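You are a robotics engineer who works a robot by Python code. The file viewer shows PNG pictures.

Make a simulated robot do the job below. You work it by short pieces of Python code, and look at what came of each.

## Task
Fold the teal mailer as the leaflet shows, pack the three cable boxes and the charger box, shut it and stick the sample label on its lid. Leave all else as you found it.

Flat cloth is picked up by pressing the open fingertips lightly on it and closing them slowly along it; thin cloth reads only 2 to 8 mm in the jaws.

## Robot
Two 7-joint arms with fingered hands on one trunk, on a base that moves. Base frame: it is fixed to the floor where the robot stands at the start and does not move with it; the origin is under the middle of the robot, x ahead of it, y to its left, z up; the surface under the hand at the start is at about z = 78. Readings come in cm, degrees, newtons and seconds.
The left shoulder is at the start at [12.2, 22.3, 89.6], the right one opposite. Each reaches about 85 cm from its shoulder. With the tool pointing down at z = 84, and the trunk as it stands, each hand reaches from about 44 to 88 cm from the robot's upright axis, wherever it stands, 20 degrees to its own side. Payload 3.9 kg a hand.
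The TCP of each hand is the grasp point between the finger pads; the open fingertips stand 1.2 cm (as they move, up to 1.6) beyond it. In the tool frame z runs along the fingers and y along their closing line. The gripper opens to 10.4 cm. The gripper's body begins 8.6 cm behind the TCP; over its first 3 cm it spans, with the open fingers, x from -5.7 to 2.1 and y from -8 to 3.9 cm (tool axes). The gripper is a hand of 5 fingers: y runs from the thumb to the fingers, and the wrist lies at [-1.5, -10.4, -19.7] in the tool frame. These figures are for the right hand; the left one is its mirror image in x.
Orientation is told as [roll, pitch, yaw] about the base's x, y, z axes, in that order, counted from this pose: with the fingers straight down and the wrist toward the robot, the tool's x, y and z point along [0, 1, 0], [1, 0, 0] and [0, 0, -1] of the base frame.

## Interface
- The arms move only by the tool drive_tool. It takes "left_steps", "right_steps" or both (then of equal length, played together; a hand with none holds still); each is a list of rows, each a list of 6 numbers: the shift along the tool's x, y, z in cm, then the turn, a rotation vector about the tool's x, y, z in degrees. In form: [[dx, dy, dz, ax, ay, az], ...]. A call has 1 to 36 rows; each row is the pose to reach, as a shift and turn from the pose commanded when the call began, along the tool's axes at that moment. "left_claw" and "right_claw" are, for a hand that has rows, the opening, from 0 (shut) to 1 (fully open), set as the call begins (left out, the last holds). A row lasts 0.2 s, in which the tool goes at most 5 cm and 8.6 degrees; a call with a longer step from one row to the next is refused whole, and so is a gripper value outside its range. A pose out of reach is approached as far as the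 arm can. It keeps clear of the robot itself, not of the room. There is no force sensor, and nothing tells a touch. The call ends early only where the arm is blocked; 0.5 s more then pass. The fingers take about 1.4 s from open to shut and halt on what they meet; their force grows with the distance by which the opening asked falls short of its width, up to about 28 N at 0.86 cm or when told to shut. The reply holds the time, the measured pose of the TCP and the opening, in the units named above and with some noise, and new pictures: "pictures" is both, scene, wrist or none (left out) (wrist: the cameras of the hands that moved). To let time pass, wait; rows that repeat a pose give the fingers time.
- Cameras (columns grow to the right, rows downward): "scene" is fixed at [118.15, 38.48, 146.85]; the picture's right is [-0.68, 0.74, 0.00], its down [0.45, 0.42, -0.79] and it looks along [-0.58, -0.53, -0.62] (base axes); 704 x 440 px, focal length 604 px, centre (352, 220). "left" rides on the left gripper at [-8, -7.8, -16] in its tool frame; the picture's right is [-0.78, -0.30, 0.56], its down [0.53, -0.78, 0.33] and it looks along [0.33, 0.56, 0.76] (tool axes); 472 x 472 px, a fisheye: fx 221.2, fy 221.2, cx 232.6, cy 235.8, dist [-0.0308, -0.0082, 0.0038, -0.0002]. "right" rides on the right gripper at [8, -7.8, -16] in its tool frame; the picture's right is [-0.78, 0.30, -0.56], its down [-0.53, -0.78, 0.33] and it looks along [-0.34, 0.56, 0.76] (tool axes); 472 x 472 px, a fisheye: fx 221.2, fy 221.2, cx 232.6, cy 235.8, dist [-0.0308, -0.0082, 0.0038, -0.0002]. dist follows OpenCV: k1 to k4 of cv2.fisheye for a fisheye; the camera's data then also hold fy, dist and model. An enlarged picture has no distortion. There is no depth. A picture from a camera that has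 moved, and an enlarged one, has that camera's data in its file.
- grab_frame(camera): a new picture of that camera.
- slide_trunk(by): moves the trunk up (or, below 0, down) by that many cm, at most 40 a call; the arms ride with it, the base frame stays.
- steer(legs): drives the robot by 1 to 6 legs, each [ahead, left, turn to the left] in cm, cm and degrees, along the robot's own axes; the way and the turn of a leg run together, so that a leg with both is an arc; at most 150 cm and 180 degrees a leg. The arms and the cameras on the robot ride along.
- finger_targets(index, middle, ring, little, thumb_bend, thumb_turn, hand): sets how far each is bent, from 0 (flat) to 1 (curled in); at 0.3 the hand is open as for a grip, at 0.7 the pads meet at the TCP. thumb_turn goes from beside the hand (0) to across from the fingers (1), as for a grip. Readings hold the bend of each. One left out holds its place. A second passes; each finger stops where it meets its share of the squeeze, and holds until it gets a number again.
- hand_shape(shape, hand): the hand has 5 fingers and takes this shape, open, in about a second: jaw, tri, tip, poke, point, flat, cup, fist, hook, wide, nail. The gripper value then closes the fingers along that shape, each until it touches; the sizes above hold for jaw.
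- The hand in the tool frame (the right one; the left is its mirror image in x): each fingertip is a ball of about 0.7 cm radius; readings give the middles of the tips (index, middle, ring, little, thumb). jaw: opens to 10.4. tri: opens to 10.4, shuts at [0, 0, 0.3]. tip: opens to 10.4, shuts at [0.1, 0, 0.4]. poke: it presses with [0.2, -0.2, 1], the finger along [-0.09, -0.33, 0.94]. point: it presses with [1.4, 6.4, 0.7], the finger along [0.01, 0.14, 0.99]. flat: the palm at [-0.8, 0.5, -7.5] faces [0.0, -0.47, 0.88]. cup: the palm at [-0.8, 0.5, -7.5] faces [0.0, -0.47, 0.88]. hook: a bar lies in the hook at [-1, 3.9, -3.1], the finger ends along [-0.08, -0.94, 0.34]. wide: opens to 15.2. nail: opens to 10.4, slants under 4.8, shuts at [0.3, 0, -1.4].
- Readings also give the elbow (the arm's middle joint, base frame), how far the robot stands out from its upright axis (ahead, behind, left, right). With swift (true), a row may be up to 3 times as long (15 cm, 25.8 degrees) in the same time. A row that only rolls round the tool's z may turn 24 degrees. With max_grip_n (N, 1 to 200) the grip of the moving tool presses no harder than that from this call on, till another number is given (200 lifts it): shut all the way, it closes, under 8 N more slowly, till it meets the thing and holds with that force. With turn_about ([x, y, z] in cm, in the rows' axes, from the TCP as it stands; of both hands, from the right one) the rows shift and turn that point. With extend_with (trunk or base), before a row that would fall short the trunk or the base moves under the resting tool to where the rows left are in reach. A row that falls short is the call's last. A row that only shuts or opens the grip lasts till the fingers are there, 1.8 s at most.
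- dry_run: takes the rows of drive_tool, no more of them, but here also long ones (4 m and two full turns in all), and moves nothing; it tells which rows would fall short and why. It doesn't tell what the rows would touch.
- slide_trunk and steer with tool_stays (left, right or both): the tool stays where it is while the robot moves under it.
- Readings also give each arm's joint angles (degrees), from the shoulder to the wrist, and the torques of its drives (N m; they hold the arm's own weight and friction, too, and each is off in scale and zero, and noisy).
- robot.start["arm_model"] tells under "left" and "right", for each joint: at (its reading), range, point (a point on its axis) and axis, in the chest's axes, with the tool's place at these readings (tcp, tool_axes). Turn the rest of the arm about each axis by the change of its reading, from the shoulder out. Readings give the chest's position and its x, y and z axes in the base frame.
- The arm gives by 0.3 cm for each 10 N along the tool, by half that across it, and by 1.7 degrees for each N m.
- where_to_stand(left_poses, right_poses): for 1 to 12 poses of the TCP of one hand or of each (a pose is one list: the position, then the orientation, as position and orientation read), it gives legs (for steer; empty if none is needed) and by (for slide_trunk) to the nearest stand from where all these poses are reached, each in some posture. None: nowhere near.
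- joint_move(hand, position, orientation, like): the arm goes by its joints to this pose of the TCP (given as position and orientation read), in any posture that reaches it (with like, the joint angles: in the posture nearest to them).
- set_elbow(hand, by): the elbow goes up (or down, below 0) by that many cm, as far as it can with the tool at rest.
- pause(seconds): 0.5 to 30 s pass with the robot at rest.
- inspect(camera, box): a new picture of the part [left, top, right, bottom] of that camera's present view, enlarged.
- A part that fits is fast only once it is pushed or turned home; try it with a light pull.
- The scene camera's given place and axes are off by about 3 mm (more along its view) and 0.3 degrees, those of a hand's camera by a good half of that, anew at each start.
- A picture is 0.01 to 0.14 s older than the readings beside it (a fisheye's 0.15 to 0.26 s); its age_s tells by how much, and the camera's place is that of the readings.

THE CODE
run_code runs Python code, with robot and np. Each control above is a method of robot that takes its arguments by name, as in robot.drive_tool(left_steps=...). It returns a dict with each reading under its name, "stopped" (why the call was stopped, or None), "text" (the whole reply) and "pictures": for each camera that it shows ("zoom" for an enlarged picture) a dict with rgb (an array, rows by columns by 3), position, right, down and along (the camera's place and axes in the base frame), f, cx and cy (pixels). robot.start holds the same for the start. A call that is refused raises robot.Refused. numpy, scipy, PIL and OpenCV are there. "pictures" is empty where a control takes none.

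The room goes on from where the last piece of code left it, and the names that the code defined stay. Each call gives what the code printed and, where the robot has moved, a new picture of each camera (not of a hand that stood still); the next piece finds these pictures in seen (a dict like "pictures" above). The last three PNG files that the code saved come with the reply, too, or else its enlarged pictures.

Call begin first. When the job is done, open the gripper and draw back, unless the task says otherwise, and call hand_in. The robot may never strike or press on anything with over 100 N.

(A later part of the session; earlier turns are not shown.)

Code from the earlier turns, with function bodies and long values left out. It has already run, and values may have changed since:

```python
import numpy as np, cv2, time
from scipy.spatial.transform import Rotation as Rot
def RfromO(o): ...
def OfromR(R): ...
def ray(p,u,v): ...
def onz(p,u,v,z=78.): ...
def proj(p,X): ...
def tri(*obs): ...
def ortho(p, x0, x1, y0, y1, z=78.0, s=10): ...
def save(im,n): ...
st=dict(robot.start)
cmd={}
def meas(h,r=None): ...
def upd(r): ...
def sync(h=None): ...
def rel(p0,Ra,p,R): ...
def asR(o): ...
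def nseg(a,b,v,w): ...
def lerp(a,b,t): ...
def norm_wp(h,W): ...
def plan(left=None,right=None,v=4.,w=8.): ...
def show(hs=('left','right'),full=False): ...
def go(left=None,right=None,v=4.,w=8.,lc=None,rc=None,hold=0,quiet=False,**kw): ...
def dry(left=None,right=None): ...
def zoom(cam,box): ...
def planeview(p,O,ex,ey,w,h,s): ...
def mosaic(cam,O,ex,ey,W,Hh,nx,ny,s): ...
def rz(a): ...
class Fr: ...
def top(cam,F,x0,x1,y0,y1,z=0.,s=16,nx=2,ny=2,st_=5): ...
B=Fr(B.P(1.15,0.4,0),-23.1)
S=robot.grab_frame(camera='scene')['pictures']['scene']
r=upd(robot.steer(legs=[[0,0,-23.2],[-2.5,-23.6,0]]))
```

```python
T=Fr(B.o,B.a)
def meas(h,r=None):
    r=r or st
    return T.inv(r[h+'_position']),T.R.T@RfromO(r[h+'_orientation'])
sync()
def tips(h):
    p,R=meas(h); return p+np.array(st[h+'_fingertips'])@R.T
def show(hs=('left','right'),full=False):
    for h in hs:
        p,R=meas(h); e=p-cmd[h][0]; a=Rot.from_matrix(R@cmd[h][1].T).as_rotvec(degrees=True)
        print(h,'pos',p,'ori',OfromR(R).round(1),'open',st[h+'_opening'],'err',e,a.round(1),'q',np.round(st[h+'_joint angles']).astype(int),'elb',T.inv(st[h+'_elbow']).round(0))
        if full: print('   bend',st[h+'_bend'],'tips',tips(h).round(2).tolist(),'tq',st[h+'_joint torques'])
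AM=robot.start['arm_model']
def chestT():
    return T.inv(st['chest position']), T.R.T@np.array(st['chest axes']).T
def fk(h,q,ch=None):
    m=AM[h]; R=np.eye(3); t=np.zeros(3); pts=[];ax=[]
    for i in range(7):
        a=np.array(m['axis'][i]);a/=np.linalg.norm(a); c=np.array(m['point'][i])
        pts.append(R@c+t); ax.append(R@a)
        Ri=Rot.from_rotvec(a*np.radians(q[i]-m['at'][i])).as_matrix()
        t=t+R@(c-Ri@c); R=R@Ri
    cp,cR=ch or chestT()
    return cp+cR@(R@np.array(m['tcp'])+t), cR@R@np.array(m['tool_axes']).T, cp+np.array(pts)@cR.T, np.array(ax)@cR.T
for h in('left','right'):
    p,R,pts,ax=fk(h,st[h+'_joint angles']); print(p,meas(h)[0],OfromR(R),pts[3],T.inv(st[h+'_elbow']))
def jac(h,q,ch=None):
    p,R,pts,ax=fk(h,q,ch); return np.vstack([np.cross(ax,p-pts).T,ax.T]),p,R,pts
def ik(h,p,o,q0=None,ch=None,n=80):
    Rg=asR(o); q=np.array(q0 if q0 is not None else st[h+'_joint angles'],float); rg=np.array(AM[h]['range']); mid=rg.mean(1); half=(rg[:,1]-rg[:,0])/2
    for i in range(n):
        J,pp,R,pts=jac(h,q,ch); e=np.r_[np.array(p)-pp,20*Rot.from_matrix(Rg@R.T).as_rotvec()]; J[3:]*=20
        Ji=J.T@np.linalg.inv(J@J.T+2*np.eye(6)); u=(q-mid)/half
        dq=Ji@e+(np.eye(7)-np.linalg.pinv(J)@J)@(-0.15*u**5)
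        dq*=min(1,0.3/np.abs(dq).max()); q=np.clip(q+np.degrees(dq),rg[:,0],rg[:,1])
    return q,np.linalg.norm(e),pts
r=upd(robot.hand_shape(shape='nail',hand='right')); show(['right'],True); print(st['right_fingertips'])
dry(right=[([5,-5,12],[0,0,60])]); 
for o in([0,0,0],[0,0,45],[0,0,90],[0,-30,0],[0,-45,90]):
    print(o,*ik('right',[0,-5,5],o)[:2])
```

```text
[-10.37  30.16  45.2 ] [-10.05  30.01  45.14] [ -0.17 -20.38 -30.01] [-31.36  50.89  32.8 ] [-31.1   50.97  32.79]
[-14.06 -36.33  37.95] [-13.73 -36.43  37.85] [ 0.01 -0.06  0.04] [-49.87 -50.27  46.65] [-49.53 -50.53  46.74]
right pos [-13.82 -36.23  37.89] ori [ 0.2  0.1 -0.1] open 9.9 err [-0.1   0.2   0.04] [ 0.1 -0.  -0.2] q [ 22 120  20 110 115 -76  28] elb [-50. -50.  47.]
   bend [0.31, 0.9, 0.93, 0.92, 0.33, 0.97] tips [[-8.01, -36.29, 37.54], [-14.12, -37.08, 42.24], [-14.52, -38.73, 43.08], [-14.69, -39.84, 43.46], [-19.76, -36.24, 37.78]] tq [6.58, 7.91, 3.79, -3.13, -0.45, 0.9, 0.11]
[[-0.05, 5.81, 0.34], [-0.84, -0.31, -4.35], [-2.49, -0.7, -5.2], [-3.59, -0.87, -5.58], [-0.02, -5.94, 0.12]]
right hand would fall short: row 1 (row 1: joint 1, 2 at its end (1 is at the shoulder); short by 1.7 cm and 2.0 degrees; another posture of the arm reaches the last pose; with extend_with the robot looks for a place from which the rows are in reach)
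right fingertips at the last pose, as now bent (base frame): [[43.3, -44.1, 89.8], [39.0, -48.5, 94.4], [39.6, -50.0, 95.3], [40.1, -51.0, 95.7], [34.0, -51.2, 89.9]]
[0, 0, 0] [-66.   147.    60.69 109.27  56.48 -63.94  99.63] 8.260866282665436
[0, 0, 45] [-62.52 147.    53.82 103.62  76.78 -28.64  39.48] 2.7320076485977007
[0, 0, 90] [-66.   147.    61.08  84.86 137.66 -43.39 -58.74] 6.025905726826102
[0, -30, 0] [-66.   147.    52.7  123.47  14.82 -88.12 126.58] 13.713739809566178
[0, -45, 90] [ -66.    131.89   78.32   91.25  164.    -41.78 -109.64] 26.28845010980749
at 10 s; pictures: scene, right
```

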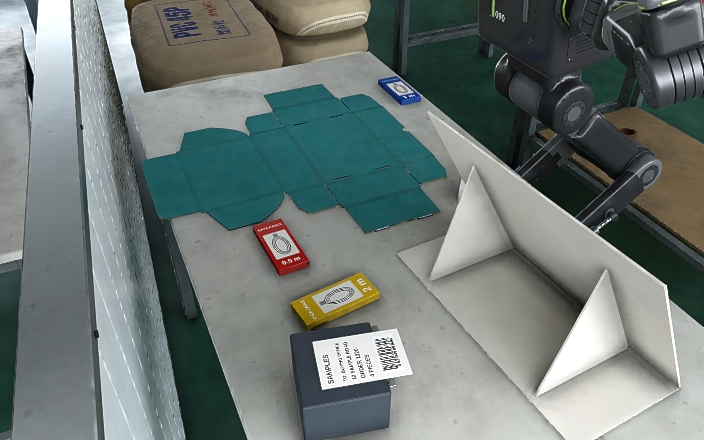

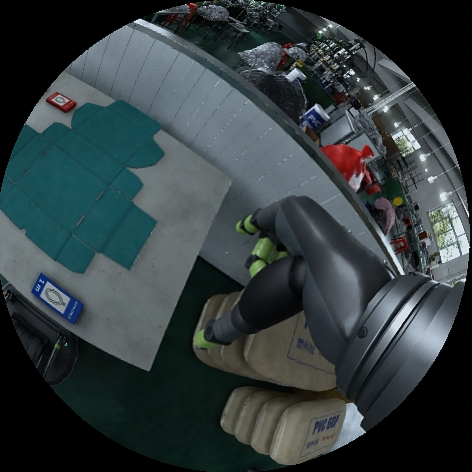

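```python
q0=[90,40,-30,90,80,-80,20]
for p,o in [([0,-5,5],[0,0,0]),([0,-5,5],[0,0,45]),([0,-5,5],[0,0,90]),([0,-5,5],[0,-30,0]),([0,-5,5],[0,-45,90]),([-17,-5,1],[0,0,0]),([-17,-5,1],[0,-30,0]),([-17,-5,1],[0,-60,0]),([0,-30,1],[0,0,90]),([0,-30,1],[0,-45,90]),([25,-10,1],[0,0,0]),([25,-20,1],[0,0,90]),([40,-5,1],[0,-20,0]),([0,-15,20],[0,0,30])]:
    q,e,pts=ik('right',p,o,q0); print(p,o,q.round(0),round(e,2),'elb',pts[3].round(0),'wr',pts[5].round(0))
```

```text
[0, -5, 5] [0, 0, 0] [ 87.  28. -87. 108.  44. -84.  81.] 0.0 elb [-18. -36.  25.] wr [-10.  -7.  25.]
[0, -5, 5] [0, 0, 45] [ 73.  34. -67. 103.  60. -67.  20.] 0.0 elb [-21. -39.  19.] wr [ -6. -13.  25.]
[0, -5, 5] [0, 0, 90] [ 75.  29. -64.  84.  93. -74. -43.] 0.0 elb [-20. -37.  19.] wr [  1. -15.  25.]
[0, -5, 5] [0, -30, 0] [ 39.  19. -53. 120. -18. -84.  55.] 0.0 elb [-30. -31.   4.] wr [-19.  -6.  17.]
[0, -5, 5] [0, -45, 90] [ 44.  20. -22.  76. 108. -78. -74.] 0.0 elb [-28. -33.   6.] wr [  1. -26.  12.]
[-17, -5, 1] [0, 0, 0] [  88.   26. -103.  137.   37.  -99.  112.] 0.0 elb [-18. -35.  24.] wr [-27.  -7.  21.]
[-17, -5, 1] [0, -30, 0] [ -2.  12. -53. 139. -50. -76.  43.] 0.0 elb [-52. -28.  -2.] wr [-36.  -6.  13.]
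[-17, -5, 1] [0, -60, 0] [ -3.  24. -63. 124. -93. -65.  84.] 0.0 elb [-52. -34.  -1.] wr [-39.  -7.   2.]
[0, -30, 1] [0, 0, 90] [ 66.  51. -55.  74. 105. -84. -75.] 0.0 elb [-28. -47.  19.] wr [  1. -40.  21.]
[0, -30, 1] [0, -45, 90] [  54.   36.  -20.   37.  119. -106. -100.] 0.0 elb [-27. -41.  13.] wr [  1. -51.   8.]
[25, -10, 1] [0, 0, 0] [ 87.  -7. -48.   7.  36. -48.  17.] 0.22 elb [-15. -17.  25.] wr [ 14. -12.  21.]
[25, -20, 1] [0, 0, 90] [ 84.  13. -49.  19.  84. -79. -91.] 8.96 elb [-15. -24.  26.] wr [ 15. -28.  22.]
[40, -5, 1] [0, -20, 0] [  89.   -6. -139.   15.   70.  -14.   73.] 9.83 elb [-16. -16.  21.] wr [ 13. -10.  14.]
[0, -15, 20] [0, 0, 30] [ 97.  49. -71. 108.  77. -75.  30.] 0.0 elb [-24. -46.  30.] wr [ -8. -22.  40.]
at 10 s; pictures: none, as the robot has not moved
```

```python
def jm(h,p,o,like=None):
    a=dict(hand=h,position=[float(x) for x in T.P(p)],orientation=[float(x) for x in OfromR(T.O(o))])
    if like is not None: a['like']=[float(x) for x in like]
    r=upd(robot.joint_move(**a)); 
    if r['stopped']: print('STOPPED',r['stopped']); sync(h)
    else: cmd[h]=(np.array(p,float),asR(o))
    show([h]); return r
jm('right',[0,-15,20],[0,0,30],like=[97,49,-71,108,77,-75,30])
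```

```text
right pos [  0.02 -15.03  19.91] ori [ 0.1  0.2 29.9] open 9.89 err [ 0.02 -0.03 -0.09] [-0.   0.2 -0.1] q [ 95  48 -68 109  77 -78  30] elb [-24. -46.  30.]
at 13 s; pictures: scene, right
```

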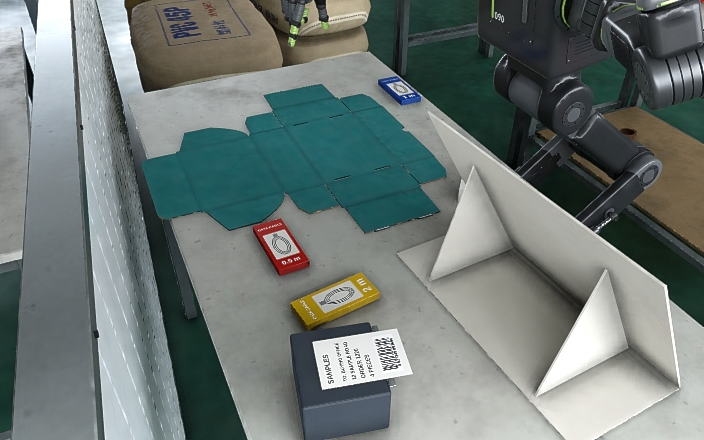

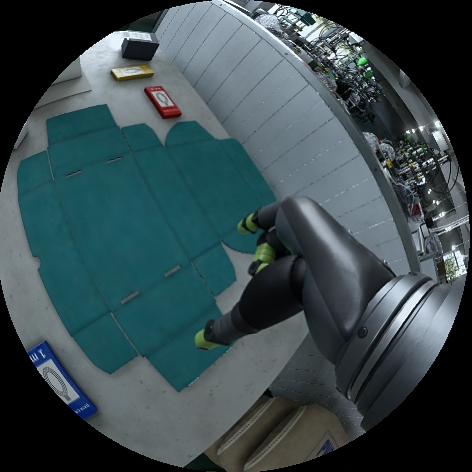

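```python
def zat(cam,X,half,ret=False):
    base=robot.grab_frame(camera=cam)['pictures'][cam]
    c=proj(base,T.P(X))[0]; d=np.linalg.norm(T.P(X)-base['position']); hw=half/d*base['f']
    Hs,Ws=base['rgb'].shape[:2]; hh=hw*Hs/Ws
    hw=min(hw,Ws/2);hh=min(hh,Hs/2)
    cx=np.clip(c[0],hw,Ws-hw); cy=np.clip(c[1],hh,Hs-hh)
    return zoom(cam,[cx-hw,cy-hh,cx+hw,cy+hh])
print(T.inv(S['position']))
go(right=[([0,0,8],[0,0,-10])])
ims=[]
for c in (0.7,0.45,0.3,0.1):
    go(right=[(None,None)],rc=c,hold=3,quiet=True); print(c,st['right_opening'],st['right_fingertips'],st['right_bend'])
    ims.append(zat('scene',[0,0,11],13)['rgb'])
save(np.vstack([np.hstack(ims[:2]),np.hstack(ims[2:])]),'a.png')
```

```text
[ 44.34 105.39  68.85]
right pos [-0.24  0.18  8.08] ori [ -0.3   0.1 -10.2] open 9.89 err [-0.24  0.18  0.08] [-0.3  0.2 -0.2] q [ 88  16 -83 102  45 -98  90] elb [-16. -29.  25.]
0.7 7.25 [[0.03, 4.27, 0.43], [-0.84, -0.46, -4.82], [-2.49, -0.71, -5.58], [-3.66, -0.78, -6.21], [-0.01, -4.43, 0.33]] [0.42, 0.93, 0.95, 0.96, 0.42, 1.0]
0.45 4.59 [[0.1, 3.02, -1.41], [-0.87, -0.41, -4.68], [-2.54, -0.72, -5.53], [-3.71, -0.74, -6.21], [0.06, -3.09, -1.4]] [0.61, 0.93, 0.95, 0.96, 0.39, 1.0]
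0.3 3.14 [[0.14, 2.27, -1.34], [-0.87, -0.41, -4.68], [-2.54, -0.72, -5.53], [-3.57, -0.88, -6.2], [0.16, -2.28, -1.46]] [0.7, 0.93, 0.95, 0.96, 0.5, 1.0]
0.1 1.13 [[0.41, 1.32, -1.33], [-0.87, -0.41, -4.68], [-2.54, -0.72, -5.53], [-3.57, -0.88, -6.2], [0.35, -1.26, -1.54]] [0.73, 0.93, 0.95, 0.96, 0.5, 1.0]
at 22 s; pictures: scene, right, a.png
```

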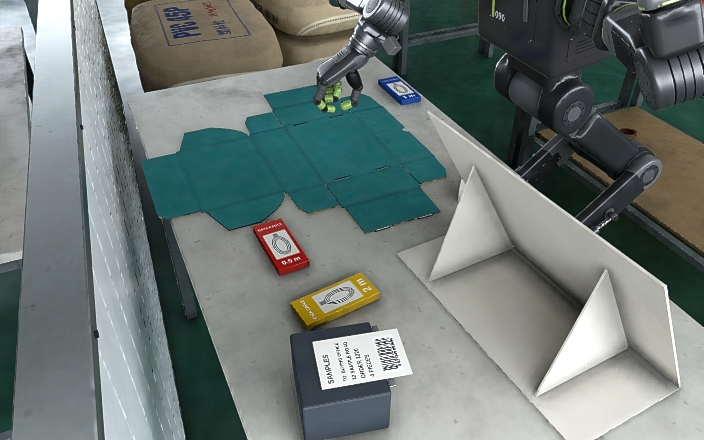

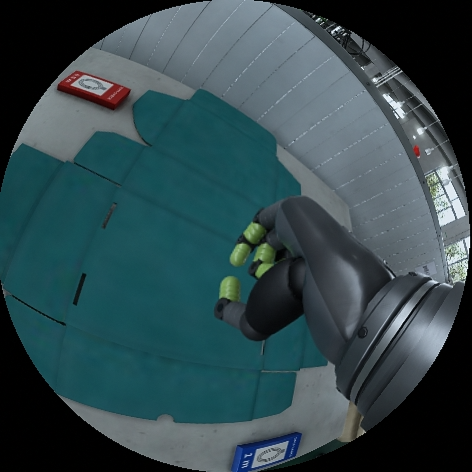

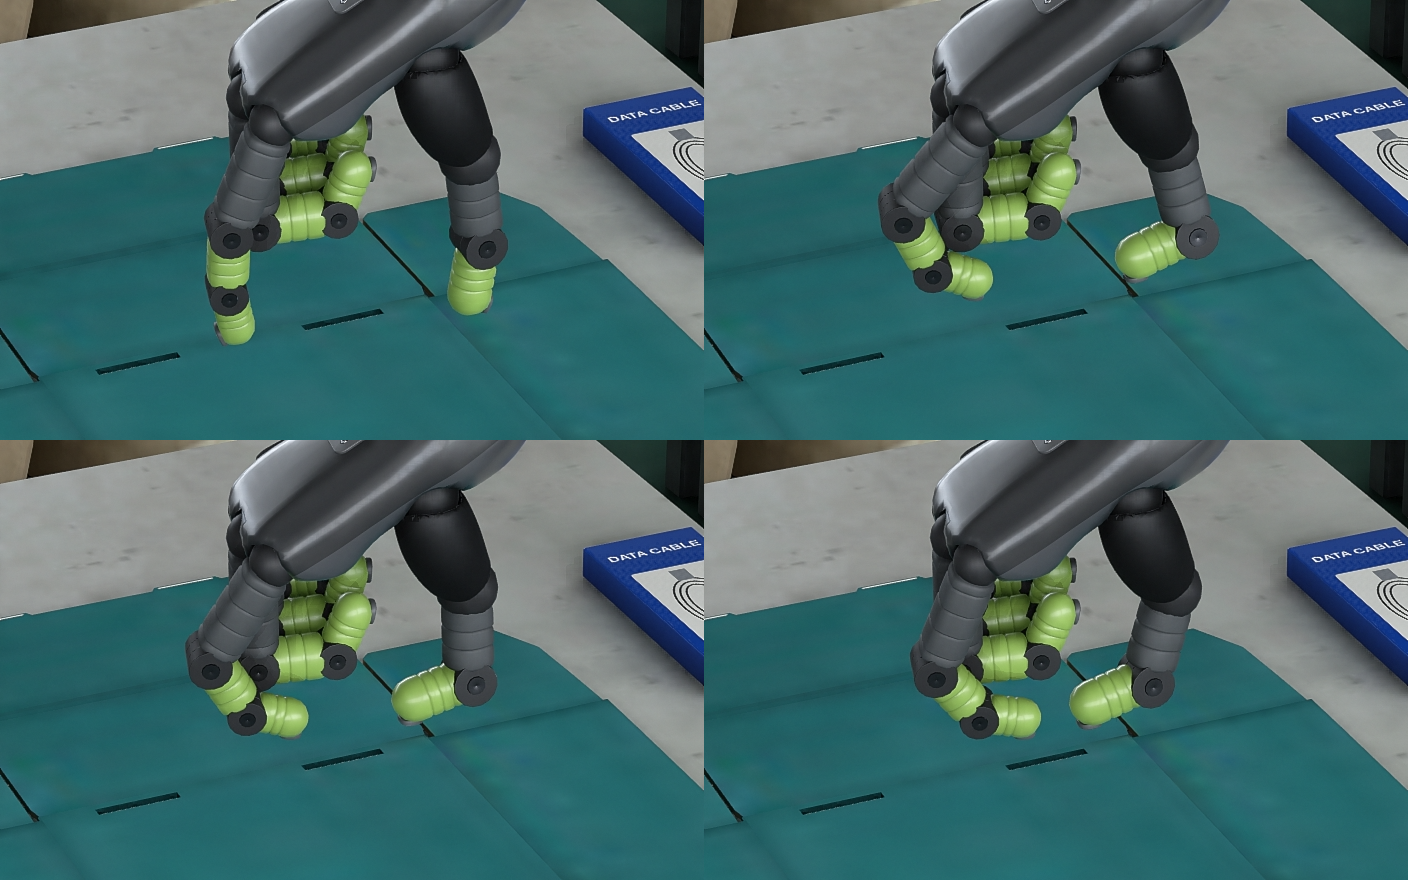

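```python
go(right=[([-14,-8,10],[0,0,0])],rc=0.42)
for p,o in [([2,10,20],[0,0,-70]),([2,7,1],[0,0,-70]),([2,7,1],[0,0,-90])]:
    q,e,pts=ik('left',p,o); print(p,o,q.round(0),round(e,2),'elb',pts[3].round(0),'wr',pts[5].round(0))
go(left=[([-2,16,30],[0,0,-60]),([2,8,12],[0,0,-80])],lc=0.7)
show(full=True)
```

```text
right pos [-13.98  -8.01   9.96] ori [-0.3  0.   0.2] open 4.31 err [ 0.02 -0.01 -0.04] [-0.3 -0.   0.2] q [  91   34  -84  140   52 -104   98] elb [-19. -39.  27.]
[2, 10, 20] [0, 0, -70] [ 94.  37. -66.  89.  98. -77. -19.] 0.0 elb [-20.  41.  28.] wr [-0. 20. 40.]
[2, 7, 1] [0, 0, -70] [ 68.  32. -62.  88.  79. -65. -24.] 0.0 elb [-21.  38.  16.] wr [-0. 17. 21.]
[2, 7, 1] [0, 0, -90] [ 72.  28. -63.  78.  92. -73. -50.] 0.0 elb [-20.  36.  17.] wr [ 3. 17. 21.]
left pos [ 2.13  8.16 12.02] ori [ -0.3  -0.1 -79.9] open 7.52 err [0.13 0.16 0.02] [-0.2  0.3  0.1] q [ 75  29 -50  86  87 -84 -31] elb [-19.  37.  20.]
left pos [ 2.13  8.16 12.02] ori [ -0.3  -0.1 -79.9] open 7.52 err [0.13 0.16 0.02] [-0.2  0.3  0.1] q [ 75  29 -50  86  87 -84 -31] elb [-19.  37.  20.]
   bend [0.42, 0.42, 0.42, 0.43, 0.41, 0.99] tips [[2.3, 3.76, 11.6], [3.91, 4.14, 11.6], [5.52, 4.3, 11.97], [7.12, 4.47, 13.34], [1.29, 12.47, 11.71]] tq [16.02, 1.48, 6.42, 3.19, 0.41, 0.7, 0.08]
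right pos [-13.99  -7.98  10.06] ori [-0.2  0.   0.1] open 4.31 err [0.01 0.02 0.06] [-0.2 -0.   0.1] q [  91   34  -84  140   52 -104   98] elb [-19. -39.  27.]
   bend [0.63, 0.93, 0.95, 0.96, 0.41, 1.0] tips [[-11.16, -7.73, 11.49], [-14.4, -8.83, 14.74], [-14.7, -10.5, 15.6], [-14.86, -11.53, 16.27], [-16.89, -7.95, 11.49]] tq [17.27, 0.14, 3.93, -0.19, -0.92, -0.15, 0.13]
at 27 s; pictures: scene, right, left
```

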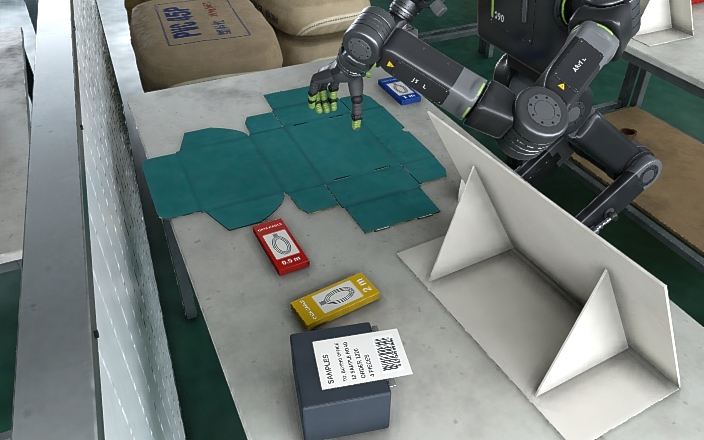

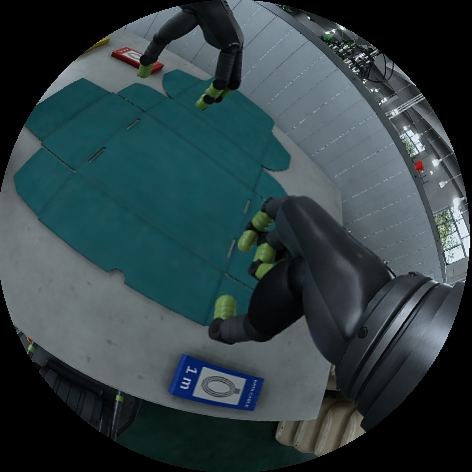

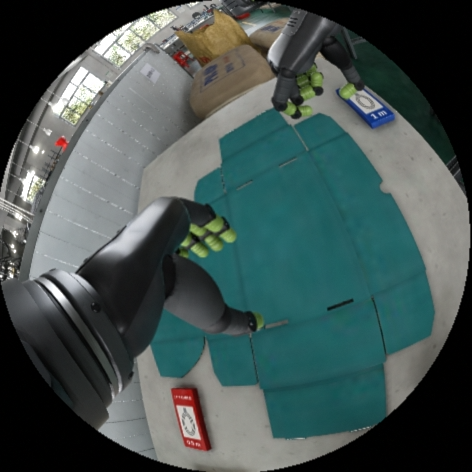

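```python
save(top('left',T,-28,20,-32,34,z=0.25,s=16,nx=2,ny=2),'a.png')
save(top('right',T,-28,20,-32,34,z=0.25,s=16,nx=2,ny=2),'b.png')
def force(h,tq0):
    J,p,R,pts=jac(h,st[h+'_joint angles']); d=np.array(st[h+'_joint torques'])-tq0
    return np.linalg.lstsq(J[:3].T/100,-d,rcond=None)[0]
def probe(h,d,n,ret=False):
    tq0=np.array(st[h+'_joint torques'])
    for i in range(n):
        go(**{h:[(cmd[h][0]+np.array(d),None)]},quiet=True)
        print(cmd[h][0],'err',meas(h)[0]-cmd[h][0],'F',force(h,tq0).round(1),'bend',st[h+'_bend'],'tipz',tips(h)[:,2])
go(left=[([2,5,2.6],[0,0,-80])],quiet=True)
probe('left',[0,0,-0.2],7)
```

```text
[2.  5.  2.4] err [0.17 0.05 0.01] F [-0.6  0.1  1.2] bend [0.42, 0.42, 0.42, 0.43, 0.41, 0.99] tipz [1.99 1.99 2.36 3.73 2.1 ]
[2.  5.  2.2] err [ 0.14  0.18 -0.02] F [ 1.7  0.1 -0.9] bend [0.42, 0.42, 0.42, 0.43, 0.41, 0.99] tipz [1.76 1.76 2.13 3.5  1.87]
[2. 5. 2.] err [ 0.03  0.05 -0.01] F [ 0.5 -0.2  0.4] bend [0.42, 0.42, 0.42, 0.43, 0.41, 0.99] tipz [1.57 1.57 1.94 3.3  1.68]
[2.  5.  1.8] err [0.09 0.21 0.04] F [ 1.2 -0.3 -0.1] bend [0.42, 0.42, 0.42, 0.43, 0.41, 0.99] tipz [1.42 1.42 1.79 3.16 1.53]
[2.  5.  1.6] err [ 0.04  0.08 -0.01] F [-0.3  1.7 -0.6] bend [0.42, 0.42, 0.42, 0.43, 0.41, 0.99] tipz [1.17 1.17 1.54 2.9  1.28]
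[2.  5.  1.4] err [0.04 0.22 0.12] F [0.1 0.2 3.3] bend [0.42, 0.42, 0.42, 0.43, 0.41, 0.99] tipz [1.11 1.11 1.48 2.84 1.21]
[2.  5.  1.2] err [0.03 0.18 0.29] F [0.7 1.8 5.8] bend [0.43, 0.42, 0.42, 0.43, 0.42, 0.99] tipz [1.15 1.18 1.47 2.84 1.16]
at 32 s; pictures: scene, left, a.png, b.png
```

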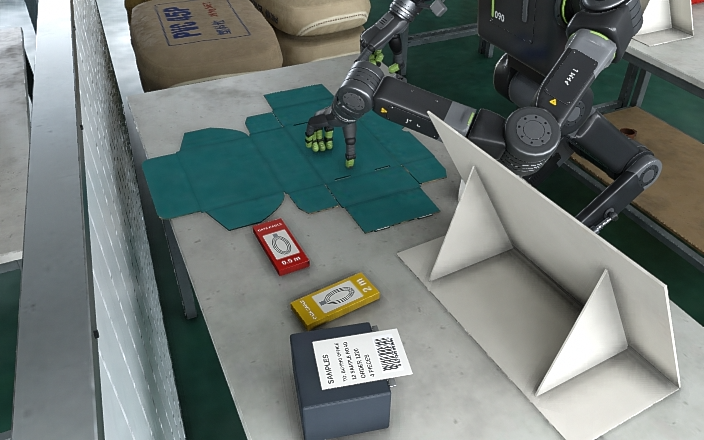

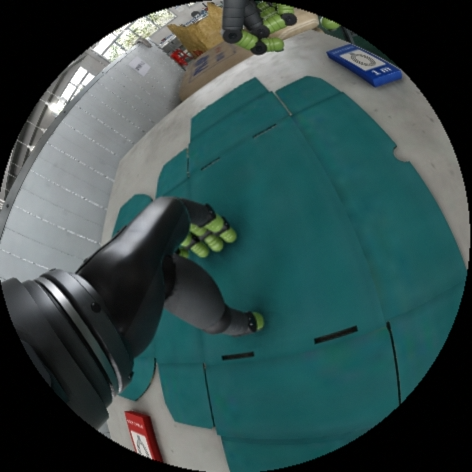

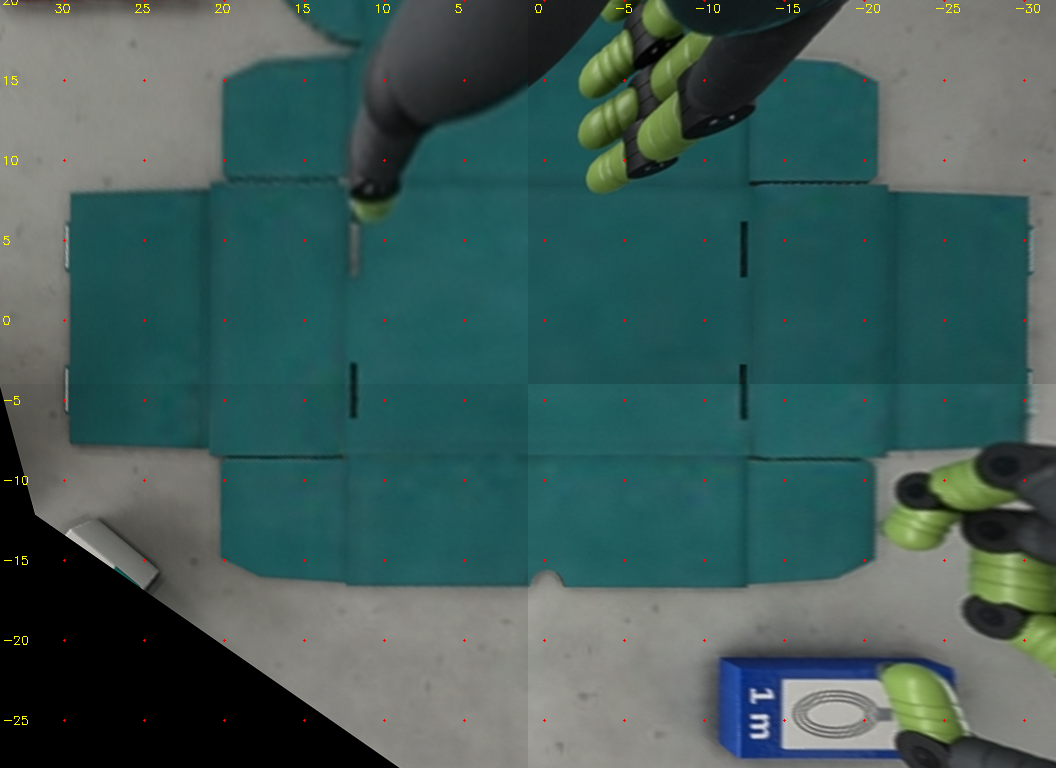

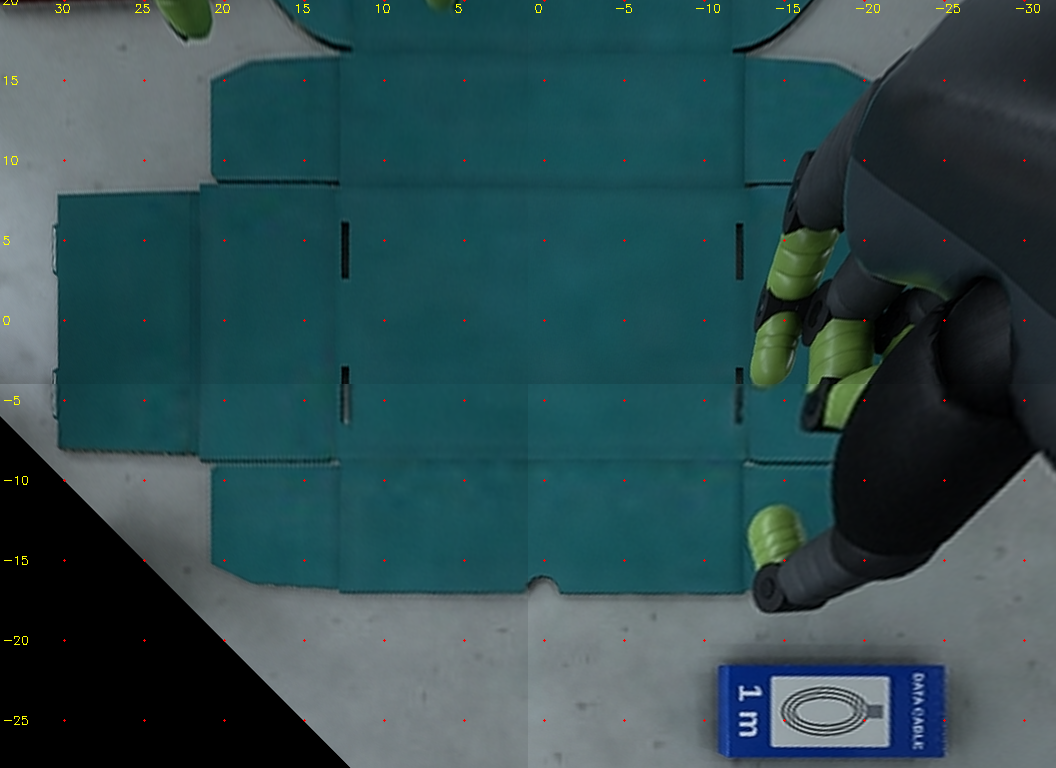

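```python
def tcp_for(h,k,X,o):
    R=asR(o); off=np.array(st[h+'_fingertips'][k]) if isinstance(k,int) else np.array(k)
    return (np.array(X,float)-R@off,R)
o=[0,-5,0]
go(right=[tcp_for('right',4,[-18.6,-6.5,5],o),tcp_for('right',4,[-18.6,-6.5,1.9],o)])
probe('right',[0,0,-0.15],8)
save(zat('right',[-17,-6.5,0.5],5)['rgb'],'a.png')
```

```text
right pos [-15.81  -6.57   0.77] ori [ 0.1 -4.9 -0.1] open 4.31 err [-0.22 -0.04  0.04] [ 0.1  0.1 -0.1] q [  80   30 -100  139   26 -103  106] elb [-19. -37.  21.]
[-15.59  -6.53   0.58] err [-0.06  0.1   0.04] F [-1.2 -1.8  1.4] bend [0.63, 0.93, 0.95, 0.96, 0.41, 1.0] tipz [2.29 5.25 6.06 6.72 1.8 ]
[-15.59  -6.53   0.43] err [ 0.01 -0.01  0.02] F [-1.3 -1.7  1.8] bend [0.63, 0.93, 0.95, 0.96, 0.41, 1.0] tipz [2.12 5.07 5.89 6.54 1.62]
[-15.59  -6.53   0.28] err [ 0.08  0.08 -0.02] F [0.2 0.1 0.2] bend [0.63, 0.93, 0.95, 0.96, 0.41, 1.0] tipz [1.93 4.89 5.7  6.36 1.44]
[-15.59  -6.53   0.13] err [-0.04 -0.06  0.02] F [-1.1 -1.8  1.6] bend [0.63, 0.93, 0.95, 0.96, 0.41, 1.0] tipz [1.82 4.78 5.59 6.25 1.33]
[-15.59  -6.53  -0.02] err [-0.04 -0.04  0.  ] F [-0.7 -0.4  1. ] bend [0.63, 0.93, 0.95, 0.96, 0.41, 1.0] tipz [1.65 4.61 5.42 6.08 1.16]
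[-15.59  -6.53  -0.17] err [ 0.01 -0.06  0.09] F [-1.1 -2.   2.1] bend [0.63, 0.93, 0.95, 0.96, 0.41, 1.0] tipz [1.59 4.54 5.36 6.01 1.09]
[-15.59  -6.53  -0.32] err [-0.05  0.04  0.01] F [-1.  -1.   1.3] bend [0.63, 0.93, 0.95, 0.96, 0.41, 1.0] tipz [1.36 4.32 5.13 5.79 0.87]
[-15.59  -6.53  -0.47] err [0.03 0.08 0.15] F [-0.9  0.   0.2] bend [0.63, 0.93, 0.95, 0.96, 0.41, 1.0] tipz [1.35 4.31 5.12 5.78 0.92]
at 38 s; pictures: scene, right, a.png
```

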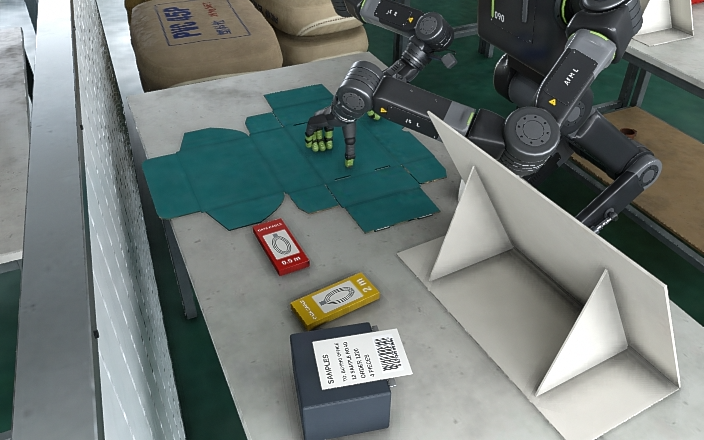

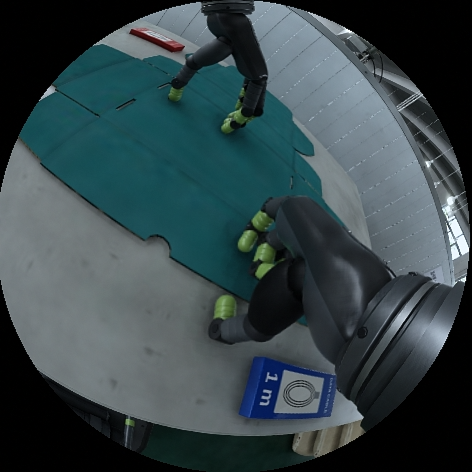

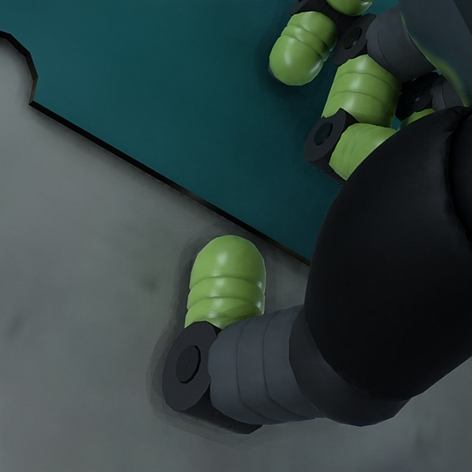

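```python
probe('right',[0,0,-0.15],1)
probe('right',[0.35,0,0],5)
save(np.hstack([zat('right',[-17,-6.5,0.5],6)['rgb'],zat('left',[-17,-6.5,0.5],6)['rgb']]),'a.png')
```

```text
[-15.59  -6.53  -0.62] err [0.01 0.1  0.28] F [-0.5 -2.2  5.4] bend [0.63, 0.93, 0.95, 0.96, 0.41, 1.0] tipz [1.33 4.29 5.1  5.76 0.9 ]
[-15.24  -6.53  -0.62] err [-0.07  0.07  0.18] F [-0.5  2.  -4.2] bend [0.63, 0.93, 0.95, 0.96, 0.4, 1.0] tipz [1.22 4.19 5.01 5.66 0.83]
[-14.89  -6.53  -0.62] err [-0.03  0.1   0.18] F [-1.4  1.7 -2.3] bend [0.63, 0.93, 0.95, 0.96, 0.4, 1.0] tipz [1.22 4.19 5.01 5.66 0.83]
[-14.54  -6.53  -0.62] err [-0.14  0.09  0.2 ] F [-1.9  1.8 -1.8] bend [0.63, 0.93, 0.95, 0.96, 0.4, 1.0] tipz [1.24 4.21 5.02 5.67 0.85]
[-14.19  -6.53  -0.62] err [-0.22  0.09  0.21] F [-3.5  1.7 -2.1] bend [0.63, 0.93, 0.95, 0.96, 0.4, 1.0] tipz [1.24 4.22 5.04 5.69 0.87]
[-13.84  -6.53  -0.62] err [-0.19  0.04  0.13] F [-3.   1.3 -2. ] bend [0.63, 0.93, 0.95, 0.96, 0.41, 1.0] tipz [1.16 4.14 4.96 5.62 0.79]
at 41 s; pictures: scene, right, a.png
```

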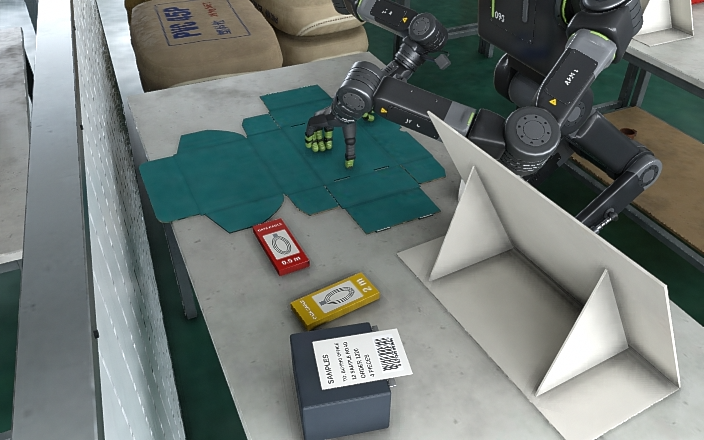

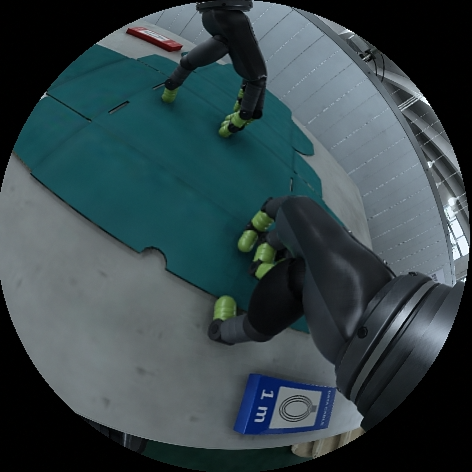

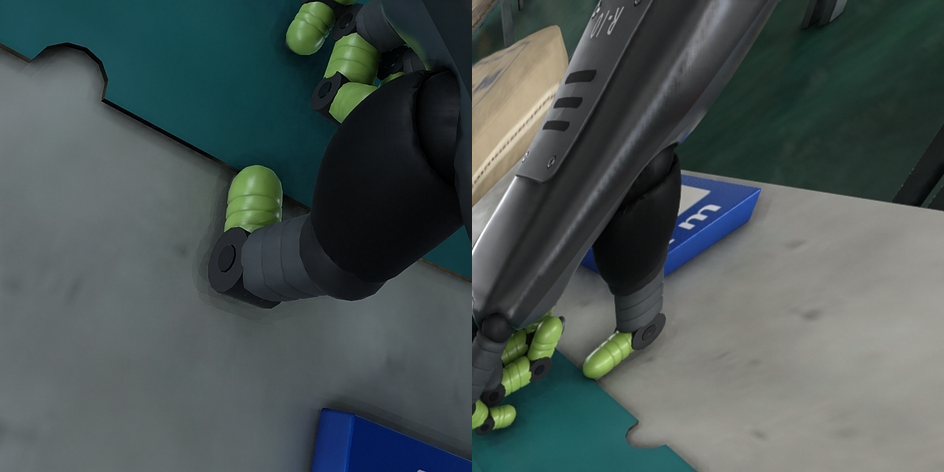

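```python
probe('right',[0.08,0,0.4],3)
save(np.hstack([zat('right',[-16,-6.5,1],4)['rgb'],zat('left',[-16,-6.5,1],4)['rgb']]),'a.png')
```

```text
[-13.76  -6.53  -0.22] err [-0.08  0.05 -0.14] F [ 2.2  1.1 -6.5] bend [0.63, 0.93, 0.95, 0.96, 0.41, 1.0] tipz [1.3  4.27 5.09 5.74 0.82]
[-13.68  -6.53   0.18] err [-0.03 -0.12  0.08] F [ 3.   0.8 -5. ] bend [0.63, 0.93, 0.95, 0.96, 0.4, 1.0] tipz [1.93 4.89 5.71 6.36 1.42]
[-13.6   -6.53   0.58] err [-0.04 -0.04  0.01] F [ 3.8  0.2 -5. ] bend [0.63, 0.93, 0.95, 0.96, 0.4, 1.0] tipz [2.26 5.22 6.04 6.69 1.75]
at 43 s; pictures: scene, right, a.png
```

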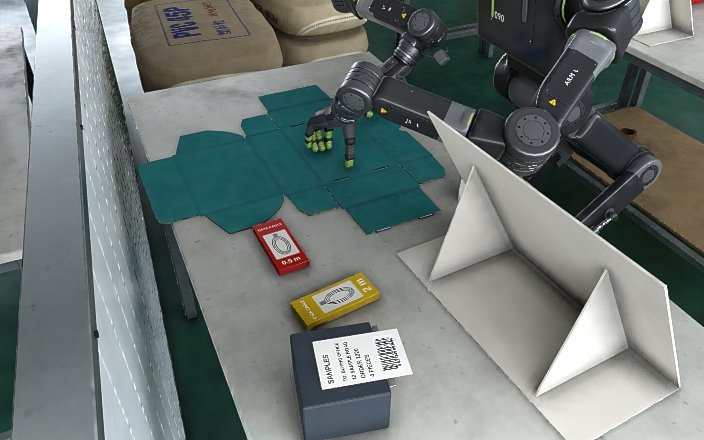

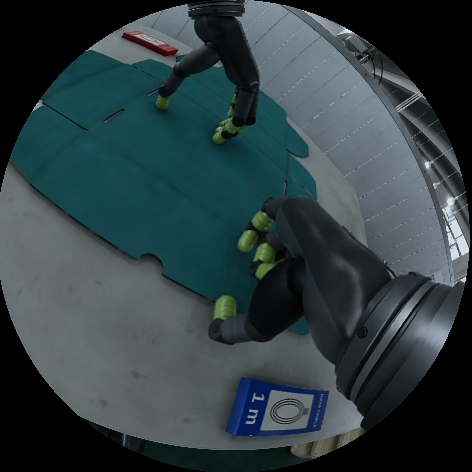

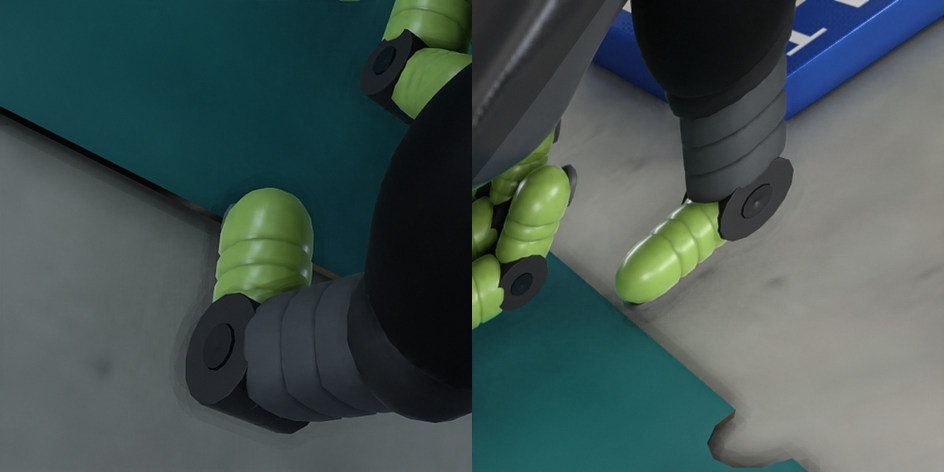

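```python
zr=zat('right',[-16,-2.5,1],6); zl=zat('left',[-16,-2.5,1],6)
save(np.hstack([zr['rgb'],zl['rgb']]),'a.png')
save(zat('scene',[-12,14,1],10)['rgb'],'b.png')
```

```text
at 43 s; pictures: a.png, b.png
```

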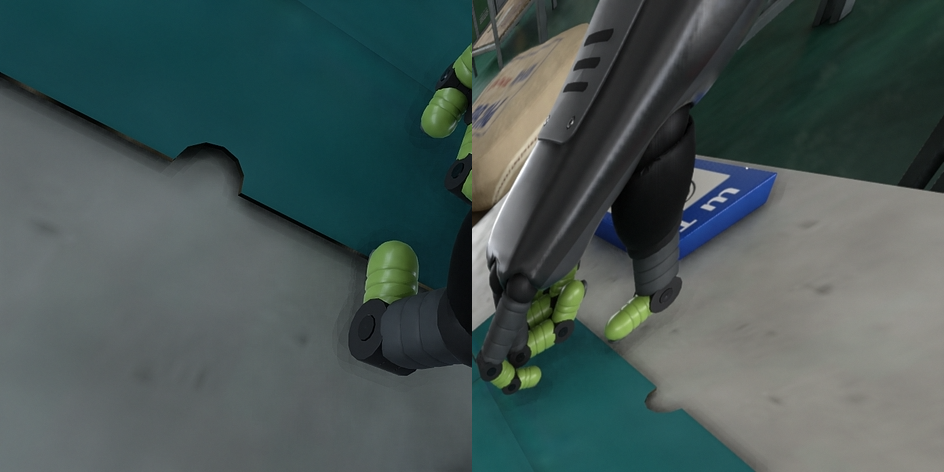

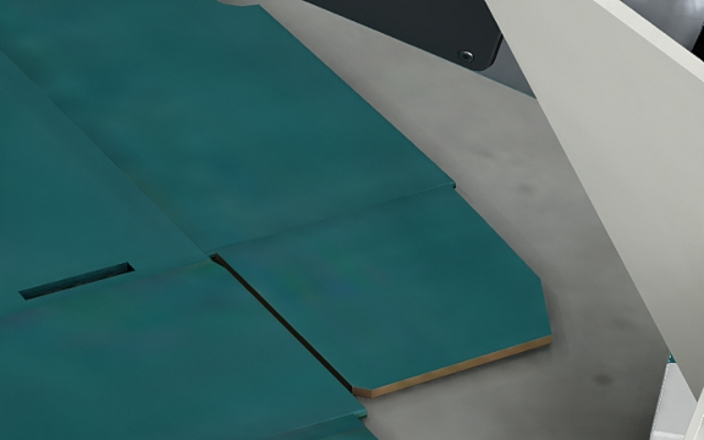

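```python
def triT(*obs):
    X,e=tri(*obs); return T.inv(X),e
print(triT((zr,243,193),(zl,657-472,388)), triT((zr,174,158),(zl,682-472,409)))
```

```text
(array([-16.07,  -1.52,   0.29]), [0.1, 0.1]) (array([-16.12,   0.78,   0.38]), [0.16, 0.16])
at 43 s; pictures: none, as the robot has not moved
```

```python
go(right=[tcp_for('right',4,[-18.2,-4,3],[0,0,0])],left=[([2,5,3],None)],quiet=True)
go(left=[([3,-1,2.5],[0,0,-85])],lc=0.9,quiet=True)
probe('left',[0,0,-0.45],4)
r=upd(robot.finger_targets(index=0.0,hand='right')); print(st['right_fingertips'],st['right_bend'])
```

```text
[ 3.   -1.    2.05] err [-0.14  0.1  -0.11] F [ 1.4 -1.9 -0.2] bend [0.33, 0.34, 0.34, 0.35, 0.33, 0.98] tipz [1.54 1.5  1.94 3.61 1.7 ]
[ 3.  -1.   1.6] err [ 0.08  0.14 -0.06] F [0.1 0.1 0.6] bend [0.33, 0.34, 0.34, 0.35, 0.33, 0.98] tipz [1.14 1.1  1.54 3.21 1.3 ]
[ 3.   -1.    1.15] err [0.1  0.05 0.21] F [-0.9  0.7  5.4] bend [0.33, 0.34, 0.34, 0.35, 0.33, 0.98] tipz [1.01 1.11 1.42 3.1  1.07]
[ 3.  -1.   0.7] err [ 0.19 -0.14  0.62] F [-1.3  0.  12.3] bend [0.35, 0.35, 0.34, 0.35, 0.33, 0.98] tipz [0.78 1.05 1.39 3.08 0.91]
[[0.93, 6.29, -1.01], [-0.87, -0.41, -4.68], [-2.54, -0.72, -5.53], [-3.57, -0.88, -6.2], [0.18, -3.04, -1.43]] [0.32, 0.93, 0.95, 0.96, 0.4, 1.0]
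at 49 s; pictures: scene, right, left
```

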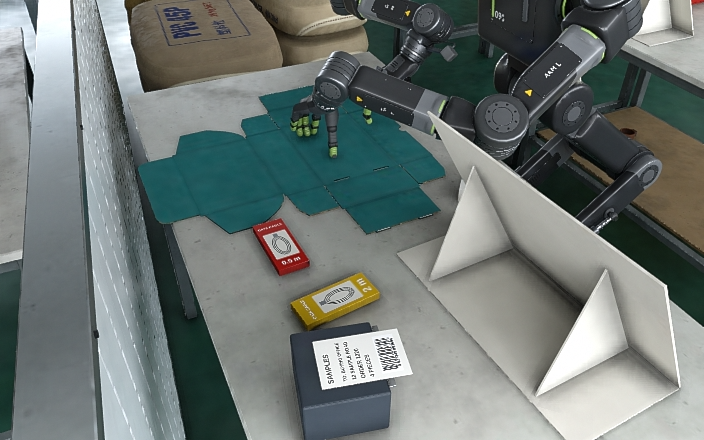

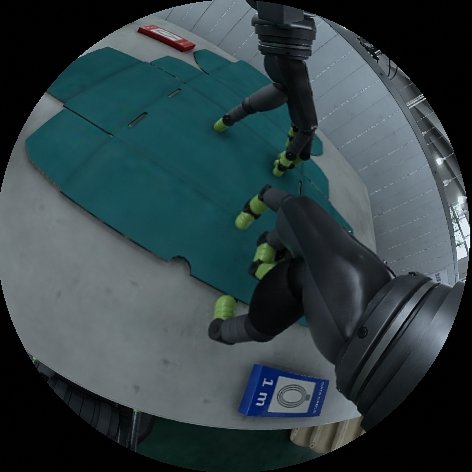

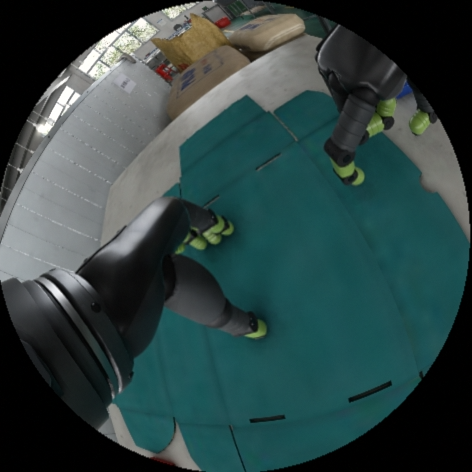

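```python
r=upd(robot.finger_targets(index=0.0,hand='right')); print(st['right_fingertips'],st['right_bend'])
probe('left',[0,0,-0.25],1)
go(right=[tcp_for('right',4,[-17.6,-4,1.6],[0,0,0])],quiet=True); print(tips('right'))
```

```text
[[1.15, 8.81, -1.86], [-0.87, -0.41, -4.68], [-2.54, -0.72, -5.53], [-3.57, -0.88, -6.2], [0.18, -3.04, -1.43]] [0.09, 0.93, 0.95, 0.96, 0.4, 1.0]
[ 3.   -1.    0.45] err [ 0.15 -0.17  0.94] F [3.2 0.8 1.7] bend [0.34, 0.36, 0.34, 0.35, 0.19, 1.0] tipz [0.92 1.18 1.5  3.19 0.98]
[[ -4.98  -3.4    2.57]
 [-15.02  -5.26   4.79]
 [-15.33  -6.93   5.64]
 [-15.49  -7.96   6.31]
 [-17.67  -4.21   1.56]]
at 52 s; pictures: scene, right
```

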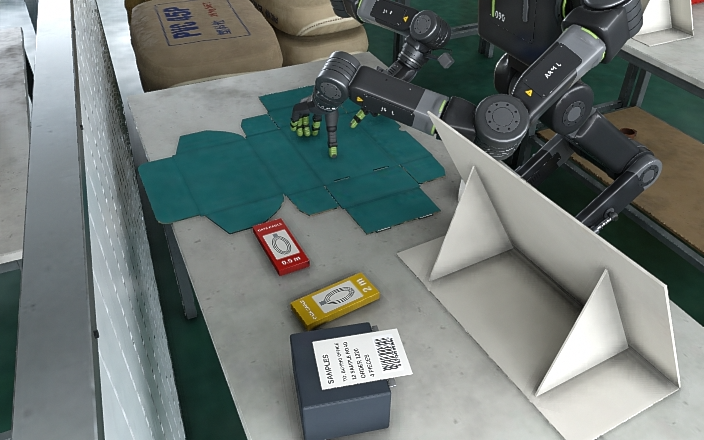

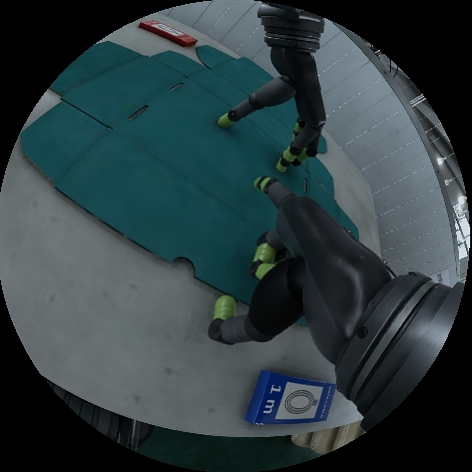

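```python
def probe(h,d,n,tq0=None,k=None):
    if tq0 is None: tq0=np.array(st[h+'_joint torques'])
    for i in range(n):
        go(**{h:[(cmd[h][0]+np.array(d),None)]},quiet=True)
        print(cmd[h][0],'err',meas(h)[0]-cmd[h][0],'F',force(h,tq0).round(1),'bend',st[h+'_bend'],'tip',tips(h)[k] if k is not None else tips(h)[:,2])
    return tq0
tq0=probe('right',[0,0,-0.3],3,k=4)
probe('right',[0.3,0,0],5,tq0,k=4)
save(np.hstack([zat('right',[-16,-4,1],4)['rgb'],zat('left',[-16,-4,1],4)['rgb']]),'a.png')
```

```text
[-14.56  -4.18  -0.13] err [-0.1  -0.08 -0.01] F [ 0.3 -0.4  1.7] bend [0.0, 0.93, 0.95, 0.96, 0.4, 1.0] tip [-17.69  -4.08   1.3 ]
[-14.56  -4.18  -0.43] err [ 0.04  0.07 -0.06] F [ 0.3 -0.6  1.9] bend [0.0, 0.93, 0.95, 0.96, 0.4, 1.0] tip [-17.55  -3.92   0.95]
[-14.56  -4.18  -0.73] err [-0.07 -0.07 -0.03] F [ 0.5 -1.2  1.3] bend [0.0, 0.93, 0.95, 0.96, 0.4, 1.0] tip [-17.67  -4.07   0.68]
[-14.26  -4.18  -0.73] err [-0.01 -0.07 -0.03] F [-0.7 -0.3  1.4] bend [0.0, 0.93, 0.95, 0.96, 0.4, 1.0] tip [-17.31  -4.07   0.69]
[-13.96  -4.18  -0.73] err [ 0.09 -0.06  0.02] F [-0.8 -0.1  1.7] bend [0.0, 0.93, 0.95, 0.96, 0.4, 1.0] tip [-16.91  -4.06   0.74]
[-13.66  -4.18  -0.73] err [-0.16  0.02  0.17] F [-2.4  0.1 -0.3] bend [0.0, 0.93, 0.95, 0.96, 0.4, 1.0] tip [-16.91  -4.11   0.92]
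[-13.36  -4.18  -0.73] err [-0.22  0.11  0.14] F [-5.5 -1.2  1.1] bend [0.0, 0.93, 0.95, 0.96, 0.39, 1.0] tip [-16.7   -3.98   0.84]
[-13.06  -4.18  -0.73] err [-0.36  0.12  0.21] F [-7.  -0.   1.4] bend [0.0, 0.93, 0.95, 0.96, 0.39, 1.0] tip [-16.56  -3.94   0.97]
at 56 s; pictures: scene, right, a.png
```

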